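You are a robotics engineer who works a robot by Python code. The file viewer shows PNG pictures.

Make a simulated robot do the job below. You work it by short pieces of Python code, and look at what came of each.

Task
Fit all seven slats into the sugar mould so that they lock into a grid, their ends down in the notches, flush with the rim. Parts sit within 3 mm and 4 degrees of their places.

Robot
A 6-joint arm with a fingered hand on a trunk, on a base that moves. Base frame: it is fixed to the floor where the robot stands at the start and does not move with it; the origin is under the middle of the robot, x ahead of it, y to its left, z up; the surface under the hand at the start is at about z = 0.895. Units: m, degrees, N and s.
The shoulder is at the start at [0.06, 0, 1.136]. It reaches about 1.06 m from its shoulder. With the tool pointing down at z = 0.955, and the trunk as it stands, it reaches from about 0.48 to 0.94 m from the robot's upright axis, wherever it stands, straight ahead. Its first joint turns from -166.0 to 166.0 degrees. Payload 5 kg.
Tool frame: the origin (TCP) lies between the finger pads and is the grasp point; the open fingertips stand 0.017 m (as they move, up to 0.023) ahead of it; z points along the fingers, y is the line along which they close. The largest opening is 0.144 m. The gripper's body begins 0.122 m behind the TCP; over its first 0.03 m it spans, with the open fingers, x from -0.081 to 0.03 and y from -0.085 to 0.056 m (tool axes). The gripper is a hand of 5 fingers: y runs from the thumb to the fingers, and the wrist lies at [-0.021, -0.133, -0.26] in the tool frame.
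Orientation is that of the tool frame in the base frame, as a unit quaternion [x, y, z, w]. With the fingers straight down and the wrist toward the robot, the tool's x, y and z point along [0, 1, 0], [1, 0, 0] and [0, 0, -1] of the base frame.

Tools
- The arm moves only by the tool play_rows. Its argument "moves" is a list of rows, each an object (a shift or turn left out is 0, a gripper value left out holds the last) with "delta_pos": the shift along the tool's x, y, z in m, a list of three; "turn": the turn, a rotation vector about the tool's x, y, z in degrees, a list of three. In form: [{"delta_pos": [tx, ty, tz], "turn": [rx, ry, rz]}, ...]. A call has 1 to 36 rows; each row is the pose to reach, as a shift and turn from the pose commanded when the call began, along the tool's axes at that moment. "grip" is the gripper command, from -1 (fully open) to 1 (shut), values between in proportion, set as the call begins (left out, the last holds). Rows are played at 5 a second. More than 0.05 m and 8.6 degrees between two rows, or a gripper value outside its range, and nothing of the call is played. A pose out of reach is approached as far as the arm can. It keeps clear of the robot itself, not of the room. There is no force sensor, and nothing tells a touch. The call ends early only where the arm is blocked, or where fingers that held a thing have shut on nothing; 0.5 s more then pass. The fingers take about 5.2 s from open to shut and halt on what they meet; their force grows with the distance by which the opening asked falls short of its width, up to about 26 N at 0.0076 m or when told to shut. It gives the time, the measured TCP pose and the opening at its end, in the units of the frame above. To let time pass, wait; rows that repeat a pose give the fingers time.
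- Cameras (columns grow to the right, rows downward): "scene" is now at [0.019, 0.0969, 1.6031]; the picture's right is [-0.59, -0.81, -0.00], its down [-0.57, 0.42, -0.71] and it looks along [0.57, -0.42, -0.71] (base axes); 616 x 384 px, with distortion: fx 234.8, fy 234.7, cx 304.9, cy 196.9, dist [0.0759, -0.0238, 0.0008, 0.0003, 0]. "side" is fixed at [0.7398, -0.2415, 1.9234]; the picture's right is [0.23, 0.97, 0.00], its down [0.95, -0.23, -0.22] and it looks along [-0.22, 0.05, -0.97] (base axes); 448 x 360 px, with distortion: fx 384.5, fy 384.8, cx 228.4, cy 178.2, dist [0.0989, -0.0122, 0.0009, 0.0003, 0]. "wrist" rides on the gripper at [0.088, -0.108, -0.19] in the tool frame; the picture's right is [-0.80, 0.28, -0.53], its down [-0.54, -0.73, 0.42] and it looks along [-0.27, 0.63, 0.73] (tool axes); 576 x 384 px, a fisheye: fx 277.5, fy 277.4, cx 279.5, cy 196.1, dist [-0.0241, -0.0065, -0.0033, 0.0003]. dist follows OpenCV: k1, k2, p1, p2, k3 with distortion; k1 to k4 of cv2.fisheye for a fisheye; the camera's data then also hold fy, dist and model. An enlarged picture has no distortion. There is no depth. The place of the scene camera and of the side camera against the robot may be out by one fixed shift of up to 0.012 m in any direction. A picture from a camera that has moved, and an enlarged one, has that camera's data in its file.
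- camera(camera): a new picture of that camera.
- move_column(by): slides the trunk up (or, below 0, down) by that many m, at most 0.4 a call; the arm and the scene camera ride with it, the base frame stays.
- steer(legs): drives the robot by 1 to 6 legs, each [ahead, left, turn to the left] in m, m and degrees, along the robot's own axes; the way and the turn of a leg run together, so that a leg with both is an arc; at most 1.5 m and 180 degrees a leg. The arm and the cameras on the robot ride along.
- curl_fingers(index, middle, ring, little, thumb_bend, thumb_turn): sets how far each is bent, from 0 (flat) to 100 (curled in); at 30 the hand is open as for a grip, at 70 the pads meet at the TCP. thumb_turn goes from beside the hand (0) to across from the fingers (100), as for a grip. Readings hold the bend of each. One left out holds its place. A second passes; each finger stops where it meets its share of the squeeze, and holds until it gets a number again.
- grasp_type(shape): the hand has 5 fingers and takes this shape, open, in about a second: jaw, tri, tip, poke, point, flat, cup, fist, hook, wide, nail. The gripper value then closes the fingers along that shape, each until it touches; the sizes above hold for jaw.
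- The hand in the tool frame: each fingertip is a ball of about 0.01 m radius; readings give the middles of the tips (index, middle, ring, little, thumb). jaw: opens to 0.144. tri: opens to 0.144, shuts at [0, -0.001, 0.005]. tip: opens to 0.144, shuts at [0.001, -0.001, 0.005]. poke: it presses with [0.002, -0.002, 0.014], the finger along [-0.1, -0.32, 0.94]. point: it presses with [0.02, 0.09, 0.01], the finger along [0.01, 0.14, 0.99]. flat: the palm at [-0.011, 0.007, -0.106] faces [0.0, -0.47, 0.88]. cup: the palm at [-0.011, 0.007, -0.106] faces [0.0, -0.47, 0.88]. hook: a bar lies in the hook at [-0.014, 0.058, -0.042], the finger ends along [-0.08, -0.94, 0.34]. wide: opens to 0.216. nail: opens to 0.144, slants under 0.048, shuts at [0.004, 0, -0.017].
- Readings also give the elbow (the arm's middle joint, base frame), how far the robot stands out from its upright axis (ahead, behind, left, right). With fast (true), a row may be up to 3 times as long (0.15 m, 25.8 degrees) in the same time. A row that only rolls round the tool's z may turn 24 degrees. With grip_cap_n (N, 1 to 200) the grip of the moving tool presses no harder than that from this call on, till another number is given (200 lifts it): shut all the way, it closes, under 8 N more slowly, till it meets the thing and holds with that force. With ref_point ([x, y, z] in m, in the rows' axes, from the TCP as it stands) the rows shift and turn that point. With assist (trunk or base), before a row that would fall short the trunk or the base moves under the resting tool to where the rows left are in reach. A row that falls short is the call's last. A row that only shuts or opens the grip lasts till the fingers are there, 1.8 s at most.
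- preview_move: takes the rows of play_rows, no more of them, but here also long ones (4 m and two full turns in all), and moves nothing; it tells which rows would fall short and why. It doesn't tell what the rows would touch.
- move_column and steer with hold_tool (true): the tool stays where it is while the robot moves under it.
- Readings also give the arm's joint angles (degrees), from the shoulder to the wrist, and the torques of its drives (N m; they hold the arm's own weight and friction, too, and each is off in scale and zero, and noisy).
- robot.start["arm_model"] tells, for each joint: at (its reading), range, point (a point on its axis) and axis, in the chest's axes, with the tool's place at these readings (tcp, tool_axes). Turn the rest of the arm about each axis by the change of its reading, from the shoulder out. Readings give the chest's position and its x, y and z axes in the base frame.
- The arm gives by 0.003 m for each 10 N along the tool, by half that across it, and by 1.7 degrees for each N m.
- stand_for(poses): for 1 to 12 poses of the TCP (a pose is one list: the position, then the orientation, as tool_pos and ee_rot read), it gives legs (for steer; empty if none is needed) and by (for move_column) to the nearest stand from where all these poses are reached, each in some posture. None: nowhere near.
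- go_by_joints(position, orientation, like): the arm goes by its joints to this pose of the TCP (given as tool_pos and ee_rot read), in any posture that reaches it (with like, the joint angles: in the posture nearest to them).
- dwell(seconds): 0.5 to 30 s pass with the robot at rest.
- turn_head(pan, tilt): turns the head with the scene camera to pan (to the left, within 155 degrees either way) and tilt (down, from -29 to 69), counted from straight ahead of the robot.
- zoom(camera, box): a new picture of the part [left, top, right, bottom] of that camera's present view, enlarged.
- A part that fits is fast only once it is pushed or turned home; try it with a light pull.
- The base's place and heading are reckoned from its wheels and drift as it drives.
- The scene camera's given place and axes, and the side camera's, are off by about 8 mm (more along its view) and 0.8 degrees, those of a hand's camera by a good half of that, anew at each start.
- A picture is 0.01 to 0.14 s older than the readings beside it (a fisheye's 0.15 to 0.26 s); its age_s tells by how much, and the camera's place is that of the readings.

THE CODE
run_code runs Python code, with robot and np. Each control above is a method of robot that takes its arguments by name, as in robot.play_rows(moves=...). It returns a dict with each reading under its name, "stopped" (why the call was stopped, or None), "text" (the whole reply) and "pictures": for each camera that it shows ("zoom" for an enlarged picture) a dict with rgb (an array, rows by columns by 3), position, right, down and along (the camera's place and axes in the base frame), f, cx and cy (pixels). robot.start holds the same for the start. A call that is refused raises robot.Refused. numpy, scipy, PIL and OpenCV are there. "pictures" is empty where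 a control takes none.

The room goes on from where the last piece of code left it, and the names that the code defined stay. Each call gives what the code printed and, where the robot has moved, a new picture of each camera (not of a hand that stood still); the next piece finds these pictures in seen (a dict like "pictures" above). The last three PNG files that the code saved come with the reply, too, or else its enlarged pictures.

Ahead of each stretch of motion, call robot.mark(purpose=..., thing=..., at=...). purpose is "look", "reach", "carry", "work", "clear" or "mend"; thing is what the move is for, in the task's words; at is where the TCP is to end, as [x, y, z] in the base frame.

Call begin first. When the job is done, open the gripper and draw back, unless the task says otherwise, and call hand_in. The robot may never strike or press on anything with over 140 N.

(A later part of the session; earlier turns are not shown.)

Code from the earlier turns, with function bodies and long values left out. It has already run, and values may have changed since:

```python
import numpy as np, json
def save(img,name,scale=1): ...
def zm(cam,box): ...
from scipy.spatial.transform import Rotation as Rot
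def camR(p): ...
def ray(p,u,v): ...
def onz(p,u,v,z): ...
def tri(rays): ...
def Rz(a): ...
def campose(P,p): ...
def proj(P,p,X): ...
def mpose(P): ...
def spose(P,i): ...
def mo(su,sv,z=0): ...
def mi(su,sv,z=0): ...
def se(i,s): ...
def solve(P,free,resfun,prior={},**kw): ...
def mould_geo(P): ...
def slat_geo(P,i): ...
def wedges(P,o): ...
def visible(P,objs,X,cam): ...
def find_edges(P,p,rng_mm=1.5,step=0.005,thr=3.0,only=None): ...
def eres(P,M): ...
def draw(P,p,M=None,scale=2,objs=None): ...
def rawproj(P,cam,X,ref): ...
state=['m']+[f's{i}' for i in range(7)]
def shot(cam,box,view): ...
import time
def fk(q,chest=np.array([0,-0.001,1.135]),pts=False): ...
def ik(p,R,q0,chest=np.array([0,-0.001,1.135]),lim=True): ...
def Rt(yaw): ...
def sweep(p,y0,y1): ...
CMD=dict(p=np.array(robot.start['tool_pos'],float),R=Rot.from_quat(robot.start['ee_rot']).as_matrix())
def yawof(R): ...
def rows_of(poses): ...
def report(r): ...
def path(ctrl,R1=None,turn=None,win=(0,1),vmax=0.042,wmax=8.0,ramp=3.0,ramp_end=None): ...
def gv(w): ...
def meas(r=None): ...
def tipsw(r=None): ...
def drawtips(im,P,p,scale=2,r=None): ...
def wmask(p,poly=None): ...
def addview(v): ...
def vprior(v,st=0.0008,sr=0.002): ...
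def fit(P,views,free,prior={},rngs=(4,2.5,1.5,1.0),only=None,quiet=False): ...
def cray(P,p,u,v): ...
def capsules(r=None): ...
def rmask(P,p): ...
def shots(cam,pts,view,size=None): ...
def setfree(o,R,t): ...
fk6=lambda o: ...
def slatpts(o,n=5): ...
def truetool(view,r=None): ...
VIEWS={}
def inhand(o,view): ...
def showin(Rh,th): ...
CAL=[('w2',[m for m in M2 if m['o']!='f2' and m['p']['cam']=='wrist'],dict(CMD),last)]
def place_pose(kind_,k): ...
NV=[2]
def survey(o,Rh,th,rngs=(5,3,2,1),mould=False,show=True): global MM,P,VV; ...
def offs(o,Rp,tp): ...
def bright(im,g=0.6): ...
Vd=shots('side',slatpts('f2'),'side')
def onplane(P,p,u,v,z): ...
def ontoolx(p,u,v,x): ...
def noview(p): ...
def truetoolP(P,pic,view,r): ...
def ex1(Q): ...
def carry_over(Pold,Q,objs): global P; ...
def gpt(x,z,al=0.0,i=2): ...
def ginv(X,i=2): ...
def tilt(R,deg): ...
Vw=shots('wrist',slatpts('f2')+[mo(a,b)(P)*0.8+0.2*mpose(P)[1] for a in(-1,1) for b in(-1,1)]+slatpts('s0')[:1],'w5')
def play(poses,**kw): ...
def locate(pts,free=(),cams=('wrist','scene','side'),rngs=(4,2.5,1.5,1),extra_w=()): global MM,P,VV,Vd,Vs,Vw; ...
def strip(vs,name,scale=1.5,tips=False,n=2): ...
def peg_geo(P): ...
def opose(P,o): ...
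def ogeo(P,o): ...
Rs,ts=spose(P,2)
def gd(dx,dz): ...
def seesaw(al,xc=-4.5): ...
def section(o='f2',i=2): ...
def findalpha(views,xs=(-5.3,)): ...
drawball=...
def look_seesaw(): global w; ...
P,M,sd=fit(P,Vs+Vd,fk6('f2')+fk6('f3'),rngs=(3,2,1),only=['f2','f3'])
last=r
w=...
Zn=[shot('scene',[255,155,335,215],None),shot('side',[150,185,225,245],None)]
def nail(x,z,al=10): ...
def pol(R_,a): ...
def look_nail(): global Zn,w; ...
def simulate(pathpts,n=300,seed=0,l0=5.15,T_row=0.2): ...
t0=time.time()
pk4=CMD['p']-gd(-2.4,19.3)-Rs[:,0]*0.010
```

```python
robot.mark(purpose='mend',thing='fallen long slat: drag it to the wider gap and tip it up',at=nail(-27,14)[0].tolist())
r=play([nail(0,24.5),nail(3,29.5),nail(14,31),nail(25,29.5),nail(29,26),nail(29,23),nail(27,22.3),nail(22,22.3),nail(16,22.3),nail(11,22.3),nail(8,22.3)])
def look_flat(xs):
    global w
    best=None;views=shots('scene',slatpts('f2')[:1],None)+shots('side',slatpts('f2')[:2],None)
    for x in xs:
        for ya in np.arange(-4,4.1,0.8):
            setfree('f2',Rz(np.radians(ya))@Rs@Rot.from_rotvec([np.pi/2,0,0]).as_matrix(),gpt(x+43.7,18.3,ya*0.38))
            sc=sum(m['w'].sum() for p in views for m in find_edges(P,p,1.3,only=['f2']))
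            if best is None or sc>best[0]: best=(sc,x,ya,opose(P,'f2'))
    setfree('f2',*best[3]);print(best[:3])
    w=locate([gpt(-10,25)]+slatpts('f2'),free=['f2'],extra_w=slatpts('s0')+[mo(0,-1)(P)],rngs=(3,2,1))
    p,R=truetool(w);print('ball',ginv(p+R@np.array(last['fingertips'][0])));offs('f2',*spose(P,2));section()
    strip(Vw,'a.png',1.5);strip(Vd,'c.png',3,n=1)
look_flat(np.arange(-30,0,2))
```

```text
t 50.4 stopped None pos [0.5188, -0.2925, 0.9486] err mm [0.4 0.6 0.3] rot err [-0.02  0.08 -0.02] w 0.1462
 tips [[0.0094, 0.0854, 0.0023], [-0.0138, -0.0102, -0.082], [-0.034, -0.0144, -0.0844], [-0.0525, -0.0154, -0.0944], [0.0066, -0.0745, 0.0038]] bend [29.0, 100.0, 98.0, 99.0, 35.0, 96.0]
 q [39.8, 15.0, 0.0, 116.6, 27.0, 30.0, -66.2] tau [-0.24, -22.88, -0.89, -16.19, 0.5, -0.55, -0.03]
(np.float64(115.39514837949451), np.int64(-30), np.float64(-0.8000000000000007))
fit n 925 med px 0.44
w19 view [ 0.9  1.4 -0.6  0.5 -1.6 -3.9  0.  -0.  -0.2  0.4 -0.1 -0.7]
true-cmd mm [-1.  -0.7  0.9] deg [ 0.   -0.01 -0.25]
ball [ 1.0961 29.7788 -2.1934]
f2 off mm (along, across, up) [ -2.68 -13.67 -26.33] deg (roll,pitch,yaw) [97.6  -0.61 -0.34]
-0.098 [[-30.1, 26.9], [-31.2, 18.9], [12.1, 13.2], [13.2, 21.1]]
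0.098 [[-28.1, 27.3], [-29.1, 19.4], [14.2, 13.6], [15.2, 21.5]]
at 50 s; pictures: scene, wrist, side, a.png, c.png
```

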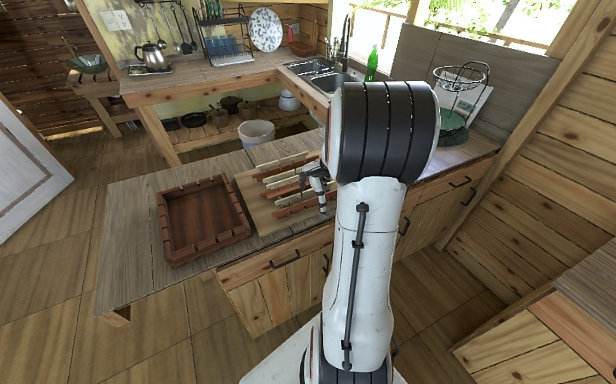

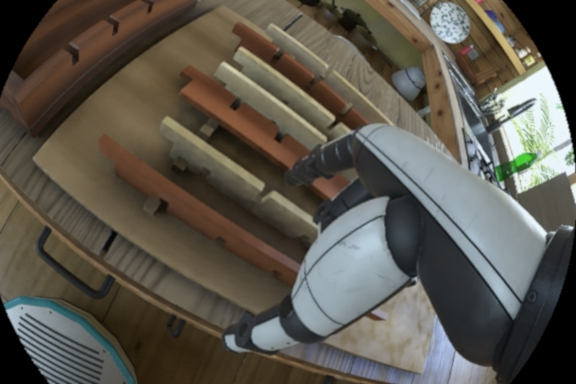

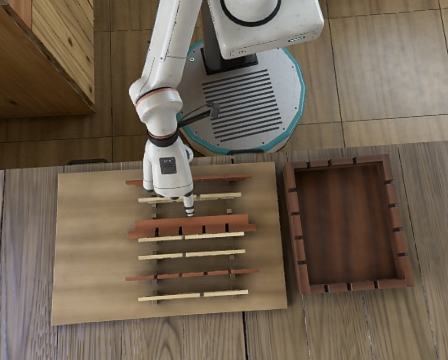

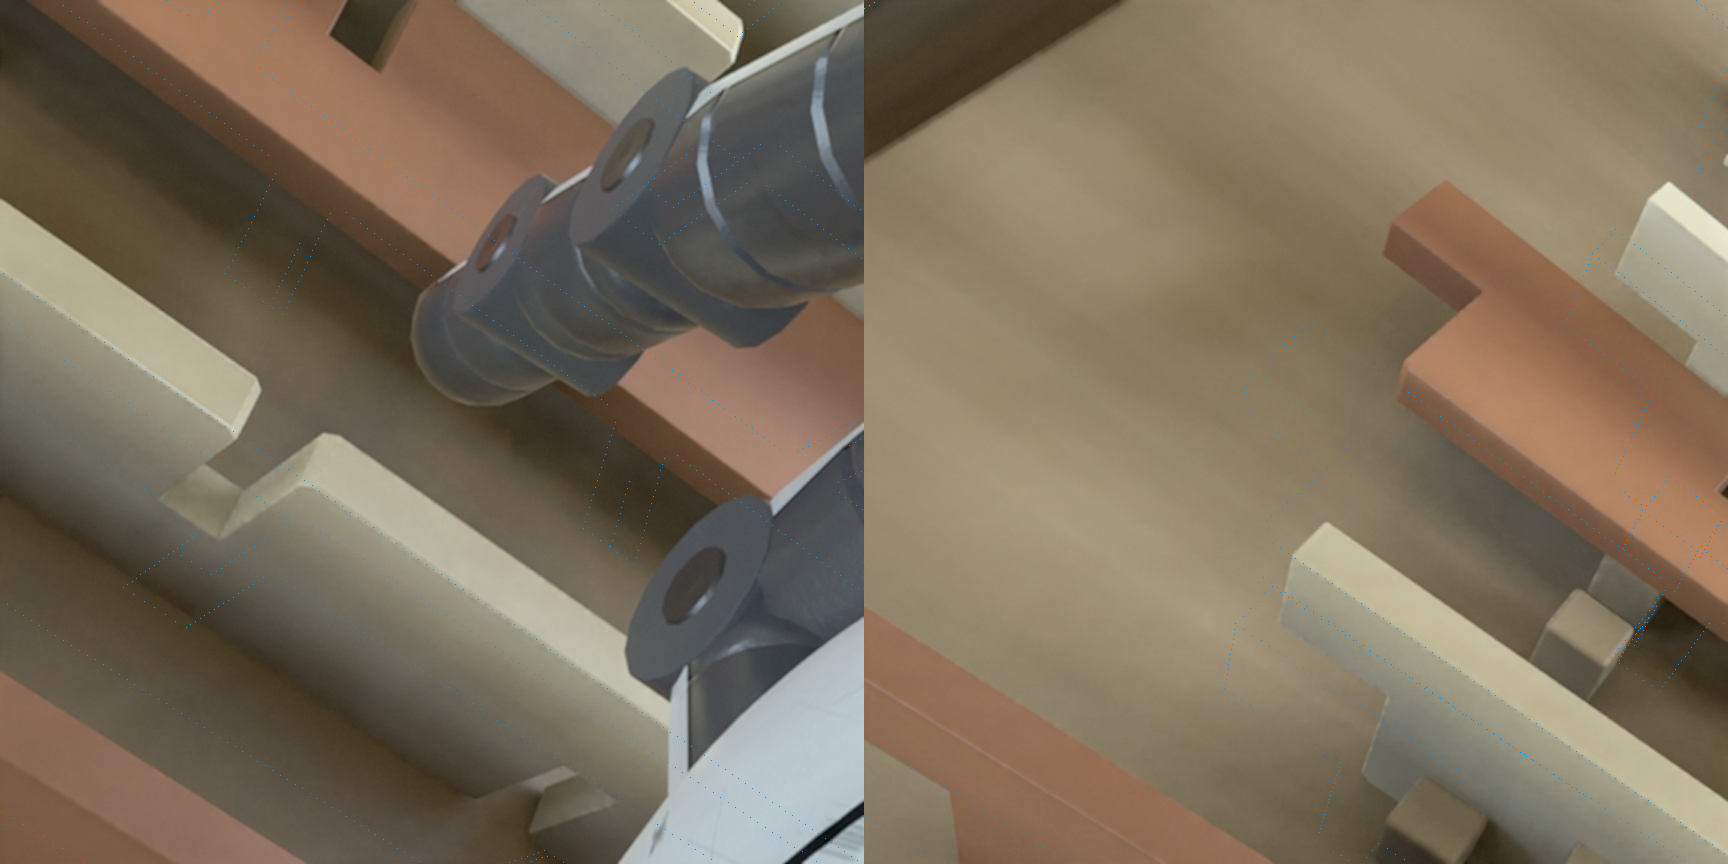

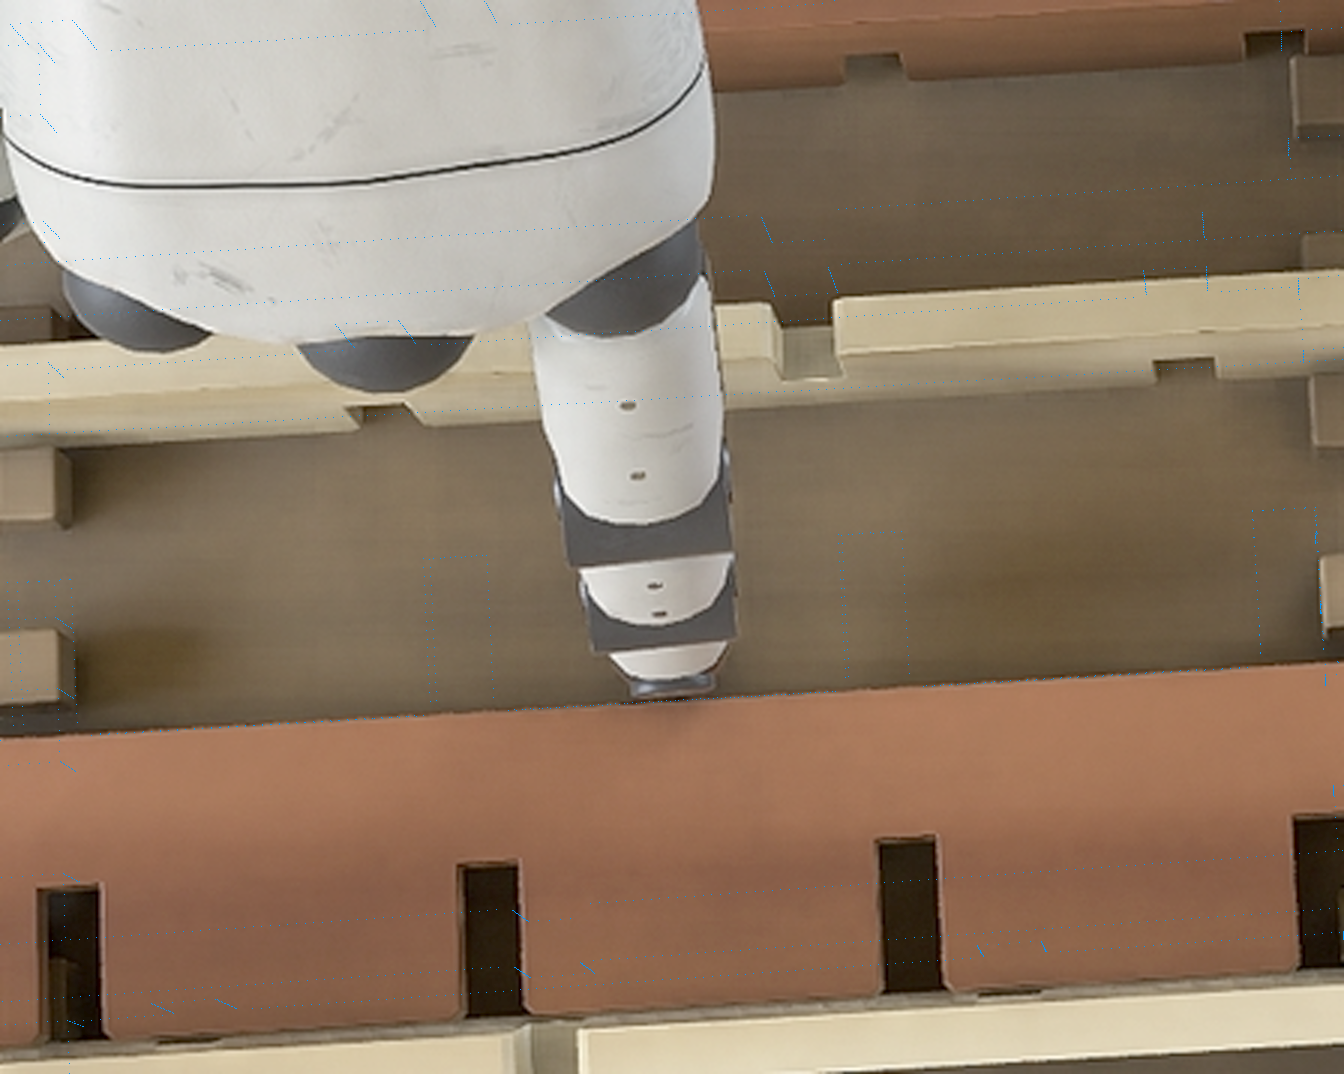

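```python
CAL.pop();P_rack0=dict(P)
def moverack(P0,dx,dy,da):
    Q=dict(P0);c=np.array([P0['s3x'],P0['s3y']]);r2=Rz(da)[:2,:2]
    for i in range(7):
        Q[f's{i}x'],Q[f's{i}y']=r2@(np.array([P0[f's{i}x'],P0[f's{i}y']])-c)+c+[dx,dy];Q[f's{i}a']=P0[f's{i}a']+da
    return Q
allpts=[x for i in(1,3,5) for x in slatpts(f's{i}')[:2]]
Vd=shots('side',[x+[0.012,0,0] for x in allpts],'side');addview('sc20');Vs=shots('scene',[allpts[2],mo(0,0)(P)],'sc20')
best=None
for dx in np.arange(0.009,0.016,0.0015):
    for dy in (-0.006,-0.004,-0.002):
        for da in np.radians([-0.6,-0.3,0,0.3,0.6]):
            Q=moverack(P,dx,dy,da);sc=sum(m['w'].sum() for p in Vd[4:] for m in find_edges(Q,p,1.0,only=['s4','s5','s6']))
            if best is None or sc>best[0]:best=(sc,dx,dy,da)
print(best);P=moverack(P,*best[1:])
Rs,ts=spose(P,2);Rs3,ts3=spose(P,3)
setfree('f3',Rs3@Rot.from_rotvec([0.1,0,0]).as_matrix(),ts3-Rs3[:,1]*0.005);setfree('f2',Rs@Rot.from_rotvec([np.pi/2,0,0]).as_matrix(),gpt(45.5,18.3))
def fitrack(views,extra=[],prior={},rngs=(3,2,1)):
    global P
    for rng in rngs:
        M=[m for p in views for m in find_edges(P,p,rng)]
        for m in M:m['sc']=rng*0.7
        P.update(rdx=0.,rdy=0.,rda=0.)
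        Q,r,sd=solve(P,['rdx','rdy','rda']+extra,lambda Q:eres(moverack(Q,Q['rdx'],Q['rdy'],Q['rda']),M),prior,max_nfev=12)
        P=moverack(Q,Q['rdx'],Q['rdy'],Q['rda'])
    eres(P,M)
    for o in state:
        d=[m['d'] for m in M if m['o']==o]
        if d: d=np.concatenate(d);print(o,len(d),round(np.median(np.abs(d)),2),end=' | ')
    print()
fitrack(Vd+Vs,fk6('f2')+fk6('f3')+addview('sc20'),vprior('sc20',0.001,0.002))
NV[0]=20;addview('w20');Vw=shots('wrist',[gpt(-5,25)]+slatpts('f2')+slatpts('s0')+[mo(0,-1)(P)],'w20');VIEWS['w20']=Vw[0]
fitrack(Vd+Vs+Vw,fk6('f2')+fk6('f3')+addview('sc20')+addview('w20'),{**vprior('sc20',0.001,0.002),**vprior('w20',0.003,0.006)})
print('rack moved',[round(1000*(P[k]-P_rack0[k]),1) for k in('s3x','s3y','s3a')])
Rs,ts=spose(P,2);Rs3,ts3=spose(P,3)
section();offs('f2',Rs,ts);offs('f3',Rs3,ts3)
p,R=truetool('w20');X=p+R@np.array(last['fingertips'][0]);print('ball',ginv(X),(p-CMD['p'])*1000)
save(drawball(Vw[0],X,1.5),'a.png');save(drawball(Vs[0],X),'b.png');strip(Vd[2:],'c.png',2)
```

```text
(np.float64(340.18391007820327), np.float64(0.011999999999999999), -0.002, np.float64(-0.010471975511965976))
m 525 0.31 | s0 213 0.19 | s1 216 0.17 | f2 447 0.31 | f3 217 0.11 | s4 338 0.26 | s5 289 0.21 | s6 193 0.14 | p 282 0.82 | 
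m 630 0.3 | s0 360 0.23 | s1 348 0.16 | f2 632 0.48 | f3 314 0.25 | s4 419 0.26 | s5 325 0.23 | s6 187 0.16 | p 400 1.01 | 
rack moved [np.float64(12.4), np.float64(-2.5), np.float64(-10.0)]
-0.098 [[2.1, 26.1], [1.5, 18.1], [45.0, 14.4], [45.7, 22.4]]
0.098 [[2.2, 25.9], [1.5, 17.9], [45.1, 14.2], [45.7, 22.2]]
f2 off mm (along, across, up) [  0.2  -45.36 -25.39] deg (roll,pitch,yaw) [94.9   0.02 -0.06]
f3 off mm (along, across, up) [-0.04 -5.51  0.18] deg (roll,pitch,yaw) [4.39 0.01 0.02]
ball [-11.5601  30.3178  -2.7412] [-1.008  -1.0012  1.5019]
at 50 s; pictures: a.png, b.png, c.png
```

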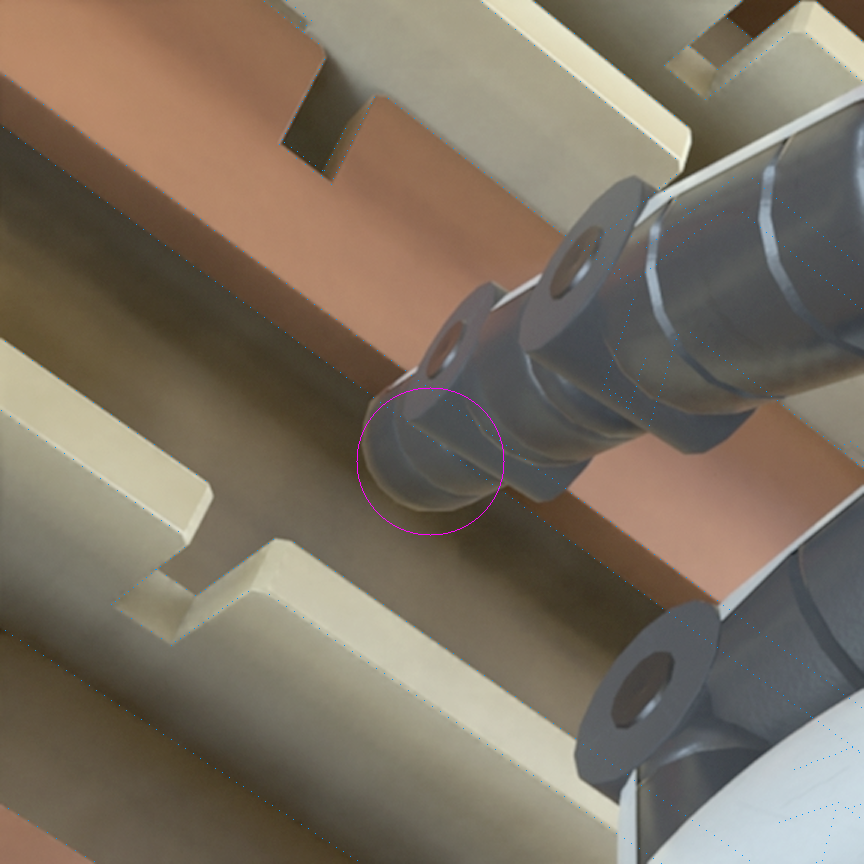

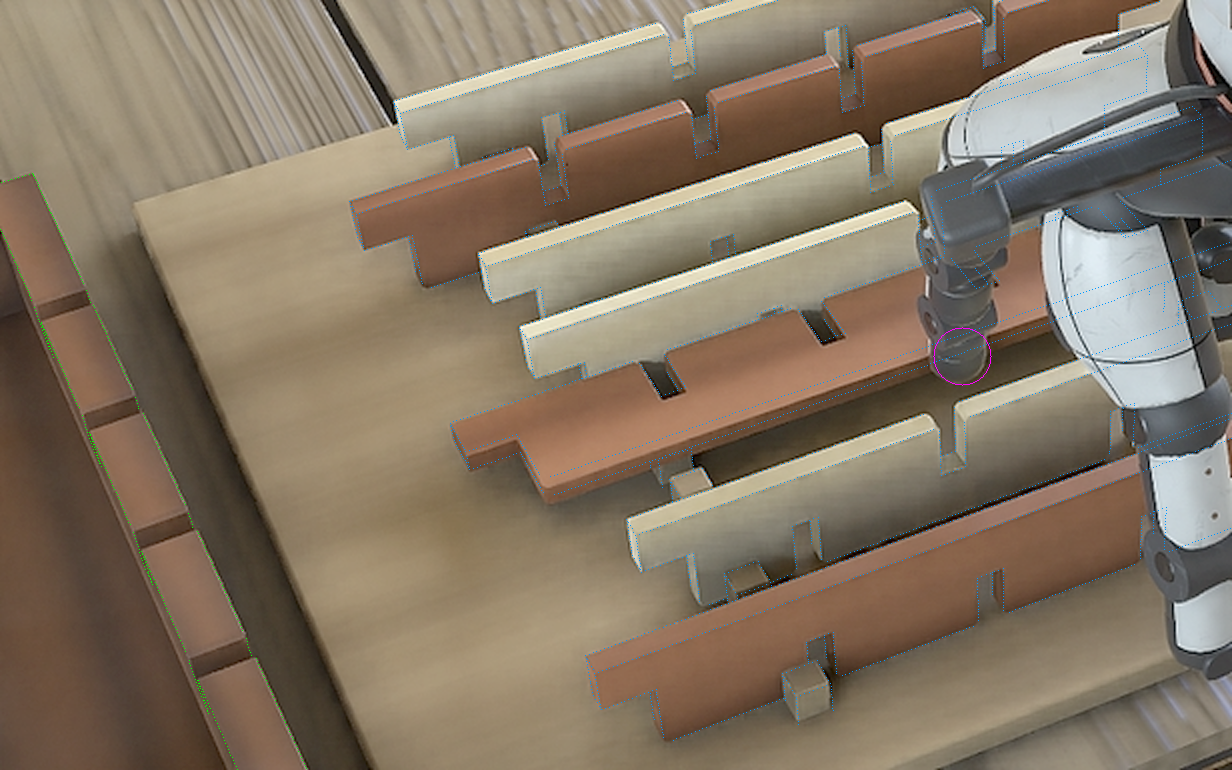

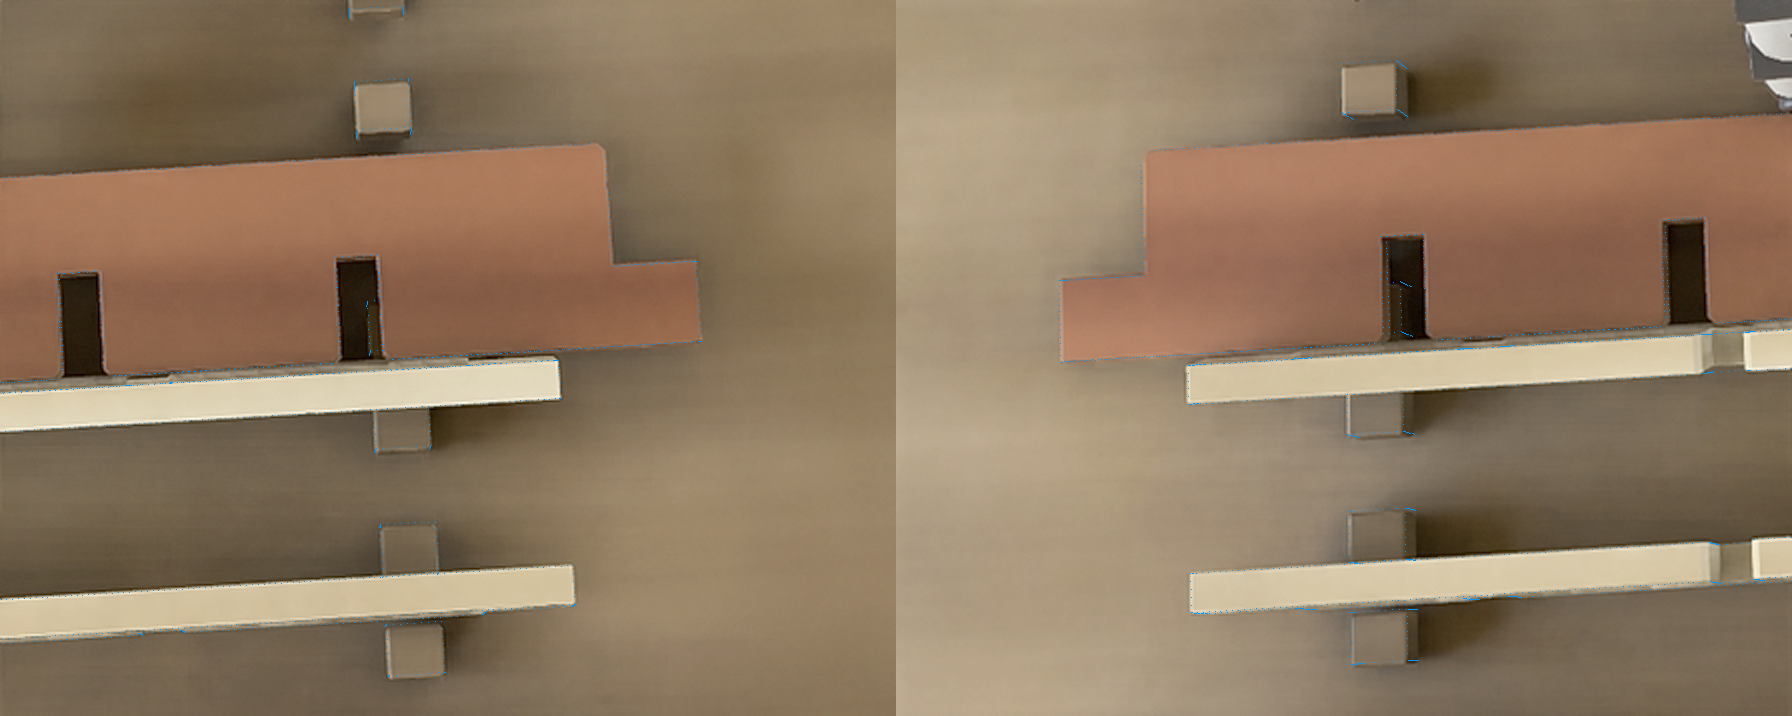

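```python
pk5=CMD['p']-gd(-10.7,33)
def ball(x,z,al=2): return (pk5+gd(x,z)+Rs[:,0]*al/1000,CMD['R'])
r=play([ball(-12,39,0),ball(-12,46,1),ball(-6,50),ball(8,50),ball(20,47),ball(24,41),ball(24,35),ball(24,31),ball(23,29.5),ball(19,29.5),ball(13,29.5),ball(8,29.5),ball(5,29.5)])
look_flat(np.arange(-22,4,2))
```

```text
t 53.5 stopped None pos [0.5364, -0.2951, 0.948] err mm [ 2.2 -1.1  3.2] rot err [-0.37 -0.95 -0.25] w 0.1434
 tips [[0.0091, 0.0824, 0.0042], [-0.0138, -0.0102, -0.082], [-0.034, -0.0144, -0.0844], [-0.0525, -0.0154, -0.0944], [0.0066, -0.0745, 0.0038]] bend [29.0, 100.0, 98.0, 99.0, 36.0, 96.0]
 q [38.8, 16.6, 0.0, 114.5, 27.9, 29.4, -65.7] tau [1.04, -20.42, 0.43, -11.56, -0.2, -0.35, -0.23]
(np.float64(293.3053137377805), np.int64(0), np.float64(-8.881784197001252e-16))
fit n 3848 med px 0.31
w21 view [ 0.8 -0.4 -0.1  3.4  0.4  0.1 -0.2 -0.3 -0.4  0.2 -0.4  0.5]
true-cmd mm [ 1.9 -1.8  3.7] deg [-0.39 -0.77 -0.34]
ball [ 4.1864 28.6604 -1.5207]
f2 off mm (along, across, up) [  0.16 -44.87 -24.7 ] deg (roll,pitch,yaw) [89.47  0.13 -0.23]
-0.098 [[1.0, 23.0], [1.1, 15.0], [44.8, 15.4], [44.7, 23.4]]
0.098 [[1.3, 22.2], [1.3, 14.2], [45.0, 14.6], [45.0, 22.6]]
at 53 s; pictures: scene, wrist, side, a.png, c.png
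```

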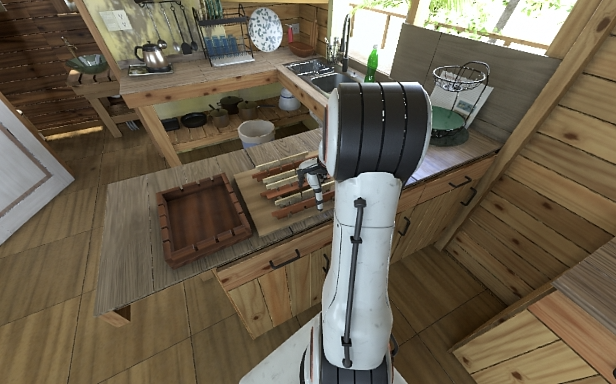

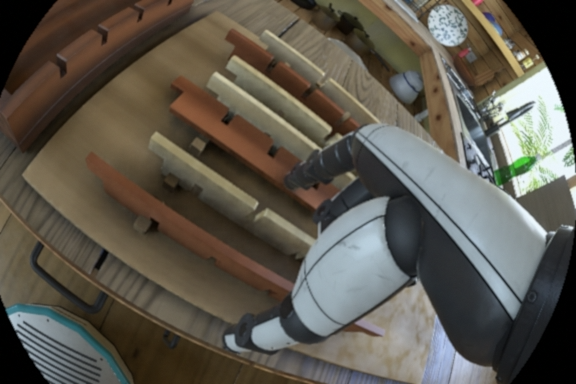

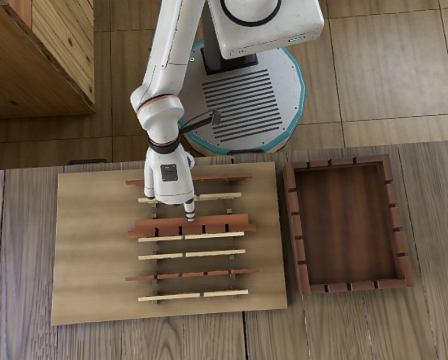

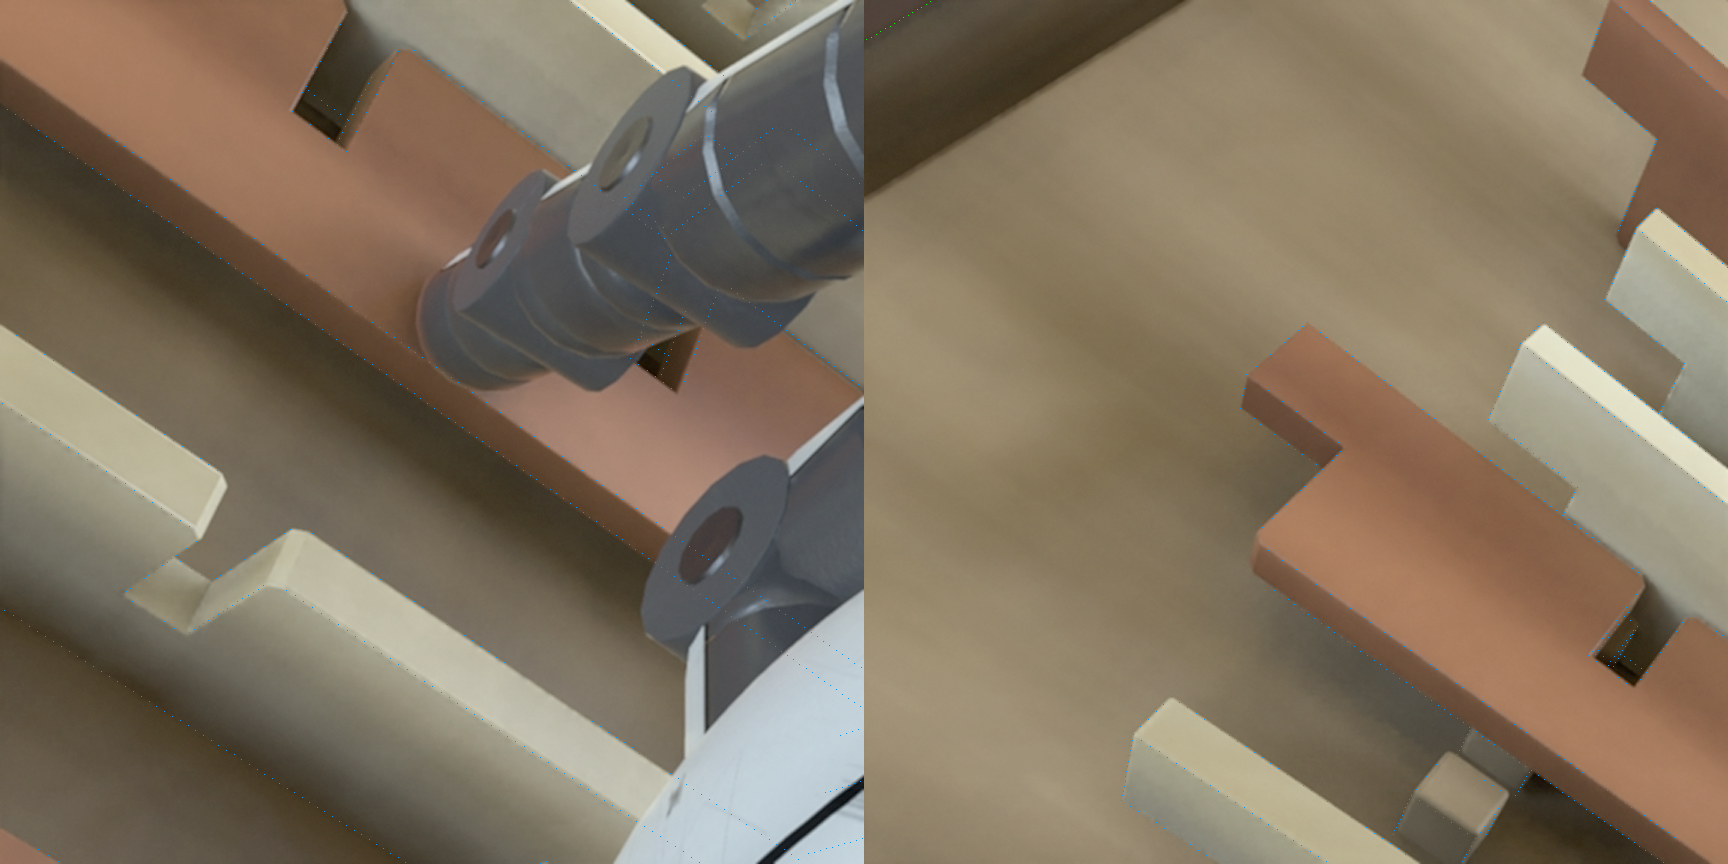

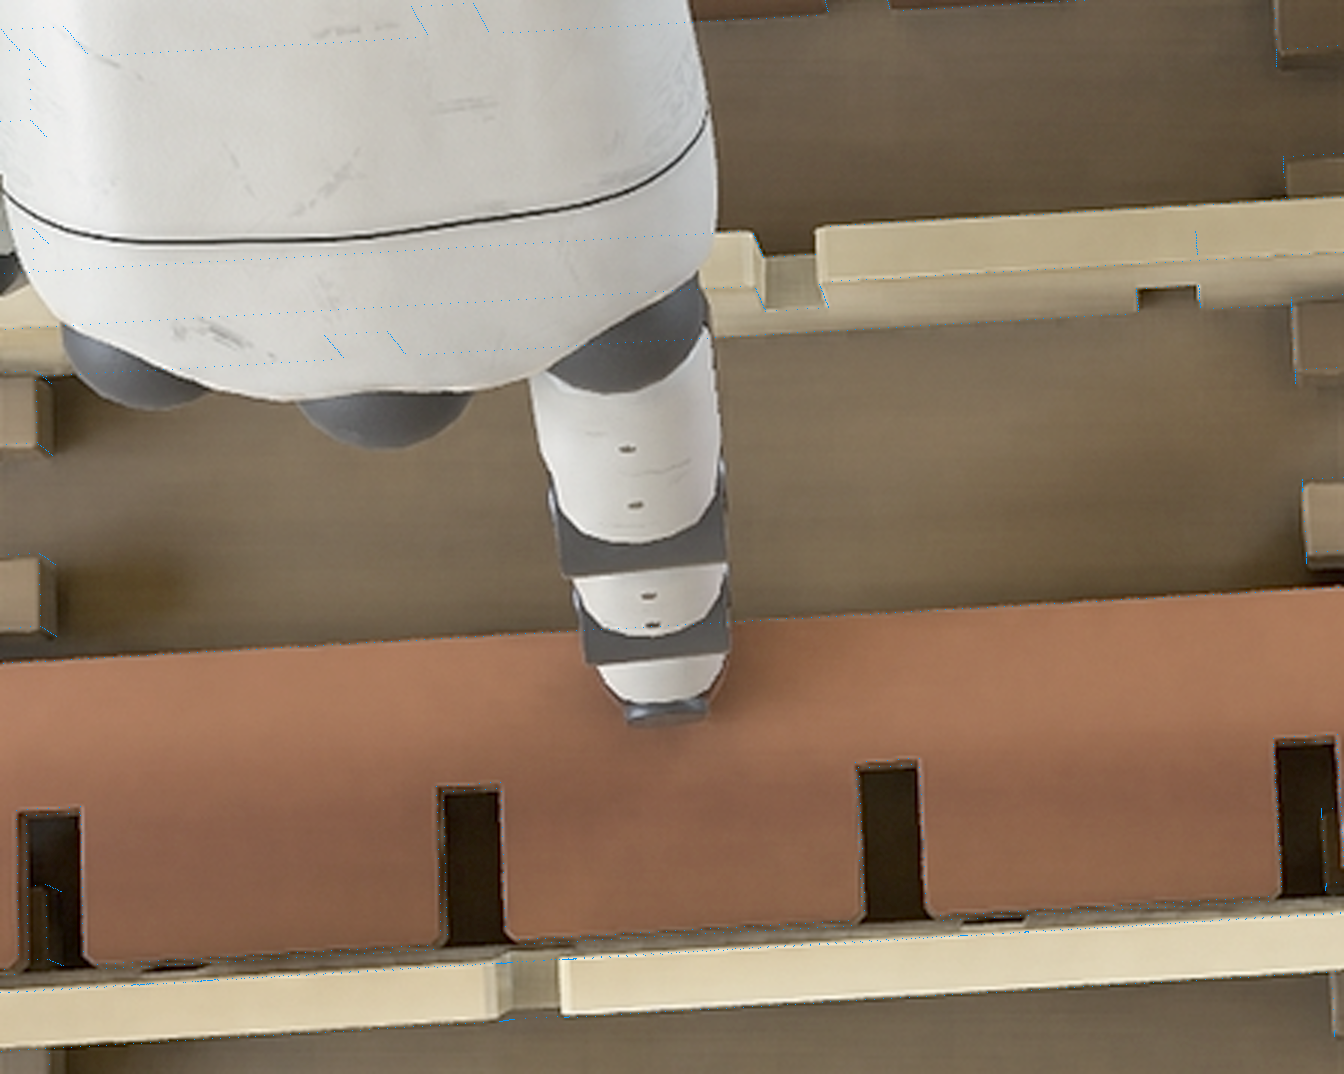

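```python
def sim2(paths,n1=100,seed=0,T_row=0.12,l0=4.1,x0=13.1,Fz0=(4,9),trace=False):
    paths=np.array(paths,float)*1e-3;npth=len(paths);n=n1*npth
    rg=np.random.default_rng(seed);U=lambda a,b:np.tile(rg.uniform(a,b,n1),npth)
    m=U(0.05,0.085);I=m*166e-6;muw=U(0.45,1.2);mun=muw*U(0.55,1.0);cs=U(0.25,0.8)*1e-3;rho=U(0.8,2.5)*1e-3;gw=U(5.1,5.5)*1e-3;bl=U(2,8)*1e-3;Fz=U(*Fz0)
    ua=np.radians(U(12,30));u=np.c_[np.cos(ua),np.sin(ua)];C=cs[:,None,None]*u[:,:,None]*u[:,None,:]+np.diag([0.17e-3,0.37e-3]);K=np.linalg.inv(C)
    h,t=0.02185,0.004
    c=np.c_[gw-l0*1e-3+h,np.full(n,0.018)];a=np.zeros(n);v=np.zeros((n,2));om=np.zeros(n)
    f=np.c_[(x0+U(-2,0.7))*1e-3,0.022+rho-Fz/4e4];off=f-np.einsum('nij,nj->ni',C,np.c_[np.minimum(mun,0.85)*Fz,Fz]);fv=np.zeros((n,2));mf=0.04
    pp=np.repeat(paths,n1,0);b=np.zeros(n);L_=pp.shape[1]
    dt=2e-4;kc=4e4;cc=12.;S=np.zeros((12,n));N=int((L_-1+1.5)*T_row/dt);fmax=np.zeros(n);tr=[]
    X_=np.tile([1.,0],(n,1));Z_=np.tile([0,1.],(n,1));rr=3e-4
    p1=np.c_[gw+rr,np.full(n,0.014-rr)];p2=np.c_[-gw-rr,np.full(n,0.014-rr)];p3=np.tile([0.04,0.014-rr],(n,1))
    for it in range(N):
        s_=min(it*dt/T_row,L_-1-1e-9);k=int(s_);cmd=pp[:,k]+(pp[:,k+1]-pp[:,k])*(s_-k)+off
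        e1=np.c_[np.cos(a),np.sin(a)];e2=np.c_[-e1[:,1],e1[:,0]]
        F=np.c_[np.zeros(n),-m*9.81];Mo=np.zeros(n);Fs=np.einsum('nij,nj->ni',K,cmd-b[:,None]*u-f);Ff=Fs-20*fv
        fu=(Fs*u).sum(1);b=np.clip(b+np.sign(fu)*np.maximum(0,np.abs(fu)-0.1)/10*dt,0,bl)
        def con(j,pt,nn,pen,mu,vo=0):
            r=pt-c;vr=v+om[:,None]*np.c_[-r[:,1],r[:,0]]-vo;tt=np.c_[-nn[:,1],nn[:,0]]
            fn=np.where(pen>0,np.maximum(0,kc*pen-cc*(vr*nn).sum(1)),0);vt=(vr*tt).sum(1)
            S[j]=np.clip(S[j]-kc*vt*dt,-mu*fn,mu*fn);ft=np.clip(S[j]-cc*vt,-mu*fn,mu*fn)
            ff=fn[:,None]*nn+ft[:,None]*tt;F[:]+=ff;Mo[:]+=r[:,0]*ff[:,1]-r[:,1]*ff[:,0];return ff
        def ptbox(j,p,rad,mu,vo=0):
            d=p-c;x=(d*e1).sum(1);y=(d*e2).sum(1);qx=np.clip(x,-h+6e-4,h-6e-4);qy=np.clip(y,-t+6e-4,t-6e-4)
            dx,dy=x-qx,y-qy;ds=np.hypot(dx,dy)+1e-12;nn=-(dx[:,None]*e1+dy[:,None]*e2)/ds[:,None]
            return con(j,p+nn*(ds-6e-4)[:,None],nn,rad+6e-4-ds,mu,vo)
        ff=ptbox(0,f,rho,mun,fv);Ff-=ff;fmax=np.maximum(fmax,np.hypot(*ff.T))
        ptbox(1,p1,rr,muw);ptbox(2,p2,rr,muw);ptbox(3,p3,rr,muw)
        A_=c-h*e1+t*e2;B_=c-h*e1-t*e2
        con(4,A_,X_,np.where((A_[:,1]<0.0135)&(A_[:,0]>-gw-0.001),-gw-A_[:,0],-1),muw);con(5,B_,-X_,np.where((B_[:,1]<0.0134)&(B_[:,0]<gw+0.001),B_[:,0]-gw,-1),muw)
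        con(7,B_,Z_,-B_[:,1],muw)
        v+=F/m[:,None]*dt;om+=Mo/I*dt;c+=v*dt;a+=om*dt;fv+=Ff/mf*dt;f+=fv*dt
        om=np.where((a>1.7)&(om>0),0,om)
        if trace and (it+1)%int(T_row/dt)==0: tr.append(np.degrees(a).copy())
    return np.degrees(a).reshape(npth,n1),dict(muw=muw[:n1],mun=mun[:n1],cs=cs[:n1],bl=bl[:n1],fmax=fmax.reshape(npth,n1),tr=np.array(tr))
t0=time.time();paths=[];desc=[]
for X1 in(-3,-5,-7,-9):
    for Z1 in(1,-1):
        for X2 in(-2,1,4):
            paths.append([(0,0),(X1/3,Z1/3),(2*X1/3,2*Z1/3),(X1,Z1),(X1+X2/3,Z1-1.5),(X1+2*X2/3,Z1-3),(X1+X2,Z1-4.5),(X1+X2,Z1-7)]);desc.append((X1,Z1,X2))
al,d=sim2(paths,n1=70)
for a_,s_,f_ in zip(al,desc,d['fmax']): print(s_,'flat %.2f mid %.2f up %.2f'%((a_<5).mean(),((a_>=5)&(a_<70)).mean(),(a_>=70).mean()),'F',np.percentile(f_,90).round())
print(time.time()-t0)
```

```text
(-3, 1, -2) flat 0.99 mid 0.00 up 0.01 F 22.0
(-3, 1, 1) flat 1.00 mid 0.00 up 0.00 F 23.0
(-3, 1, 4) flat 1.00 mid 0.00 up 0.00 F 25.0
(-3, -1, -2) flat 1.00 mid 0.00 up 0.00 F 26.0
(-3, -1, 1) flat 1.00 mid 0.00 up 0.00 F 27.0
(-3, -1, 4) flat 1.00 mid 0.00 up 0.00 F 29.0
(-5, 1, -2) flat 0.40 mid 0.04 up 0.56 F 22.0
(-5, 1, 1) flat 0.90 mid 0.00 up 0.10 F 22.0
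(-5, 1, 4) flat 0.96 mid 0.00 up 0.04 F 25.0
(-5, -1, -2) flat 0.80 mid 0.00 up 0.20 F 26.0
(-5, -1, 1) flat 0.94 mid 0.00 up 0.06 F 26.0
(-5, -1, 4) flat 0.97 mid 0.00 up 0.03 F 29.0
(-7, 1, -2) flat 0.04 mid 0.03 up 0.93 F 17.0
(-7, 1, 1) flat 0.47 mid 0.00 up 0.53 F 22.0
(-7, 1, 4) flat 0.64 mid 0.00 up 0.36 F 23.0
(-7, -1, -2) flat 0.14 mid 0.01 up 0.84 F 21.0
(-7, -1, 1) flat 0.51 mid 0.00 up 0.49 F 25.0
(-7, -1, 4) flat 0.60 mid 0.00 up 0.40 F 27.0
(-9, 1, -2) flat 0.01 mid 0.01 up 0.97 F 12.0
(-9, 1, 1) flat 0.11 mid 0.03 up 0.86 F 17.0
(-9, 1, 4) flat 0.31 mid 0.01 up 0.67 F 22.0
(-9, -1, -2) flat 0.00 mid 0.00 up 1.00 F 15.0
(-9, -1, 1) flat 0.10 mid 0.00 up 0.90 F 18.0
(-9, -1, 4) flat 0.11 mid 0.00 up 0.89 F 21.0
9.68773078918457
at 53 s; pictures: none, as the robot has not moved
```

```python
pk6=CMD['p'].copy()
robot.mark(purpose='mend',thing='fallen long slat: roll it upright into its groove',at=(pk6+gd(-11,-3)).tolist())
r=play([(pk6+gd(*d),CMD['R']) for d in((-2.5,0),(-5,0),(-7.3,-0.1),(-9.2,-0.5),(-10.5,-1.6),(-11,-3))])
look_nail()
```

```text
t 55.2 stopped None pos [0.5273, -0.2927, 0.9477] err mm [ 3.9 -0.7  5.9] rot err [-0.4  -1.59  0.07] w 0.1445
 tips [[0.0072, 0.0855, 0.003], [-0.0138, -0.0102, -0.082], [-0.034, -0.0144, -0.0844], [-0.0525, -0.0154, -0.0944], [0.0066, -0.0745, 0.0038]] bend [29.0, 100.0, 98.0, 99.0, 36.0, 97.0]
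 q [39.6, 15.4, 0.0, 116.7, 31.0, 28.6, -69.1] tau [1.51, -18.75, 0.17, -9.89, -0.32, -0.46, -0.28]
(np.float64(288.5009472677152), 24, 8.5)
fit n 2711 med px 0.21
w22 view [-2.8 -1.   4.3 -2.1 -1.9  3.  -0.1  0.3 -0.8 -0.3  0.   0.2]
true-cmd mm [6.9 0.2 1.9] deg [-0.55 -1.68  0.23]
ball [ 1.04   26.0696  0.2721]
f2 off mm (along, across, up) [  0.06 -36.4  -11.48] deg (roll,pitch,yaw) [67.6  -0.46  0.17]
-0.098 [[-5.7, 18.5], [-2.7, 11.1], [37.7, 27.7], [34.7, 35.1]]
0.098 [[-5.3, 20.0], [-2.3, 12.6], [38.1, 29.3], [35.1, 36.7]]
at 55 s; pictures: scene, wrist, side, a.png, c.png
```

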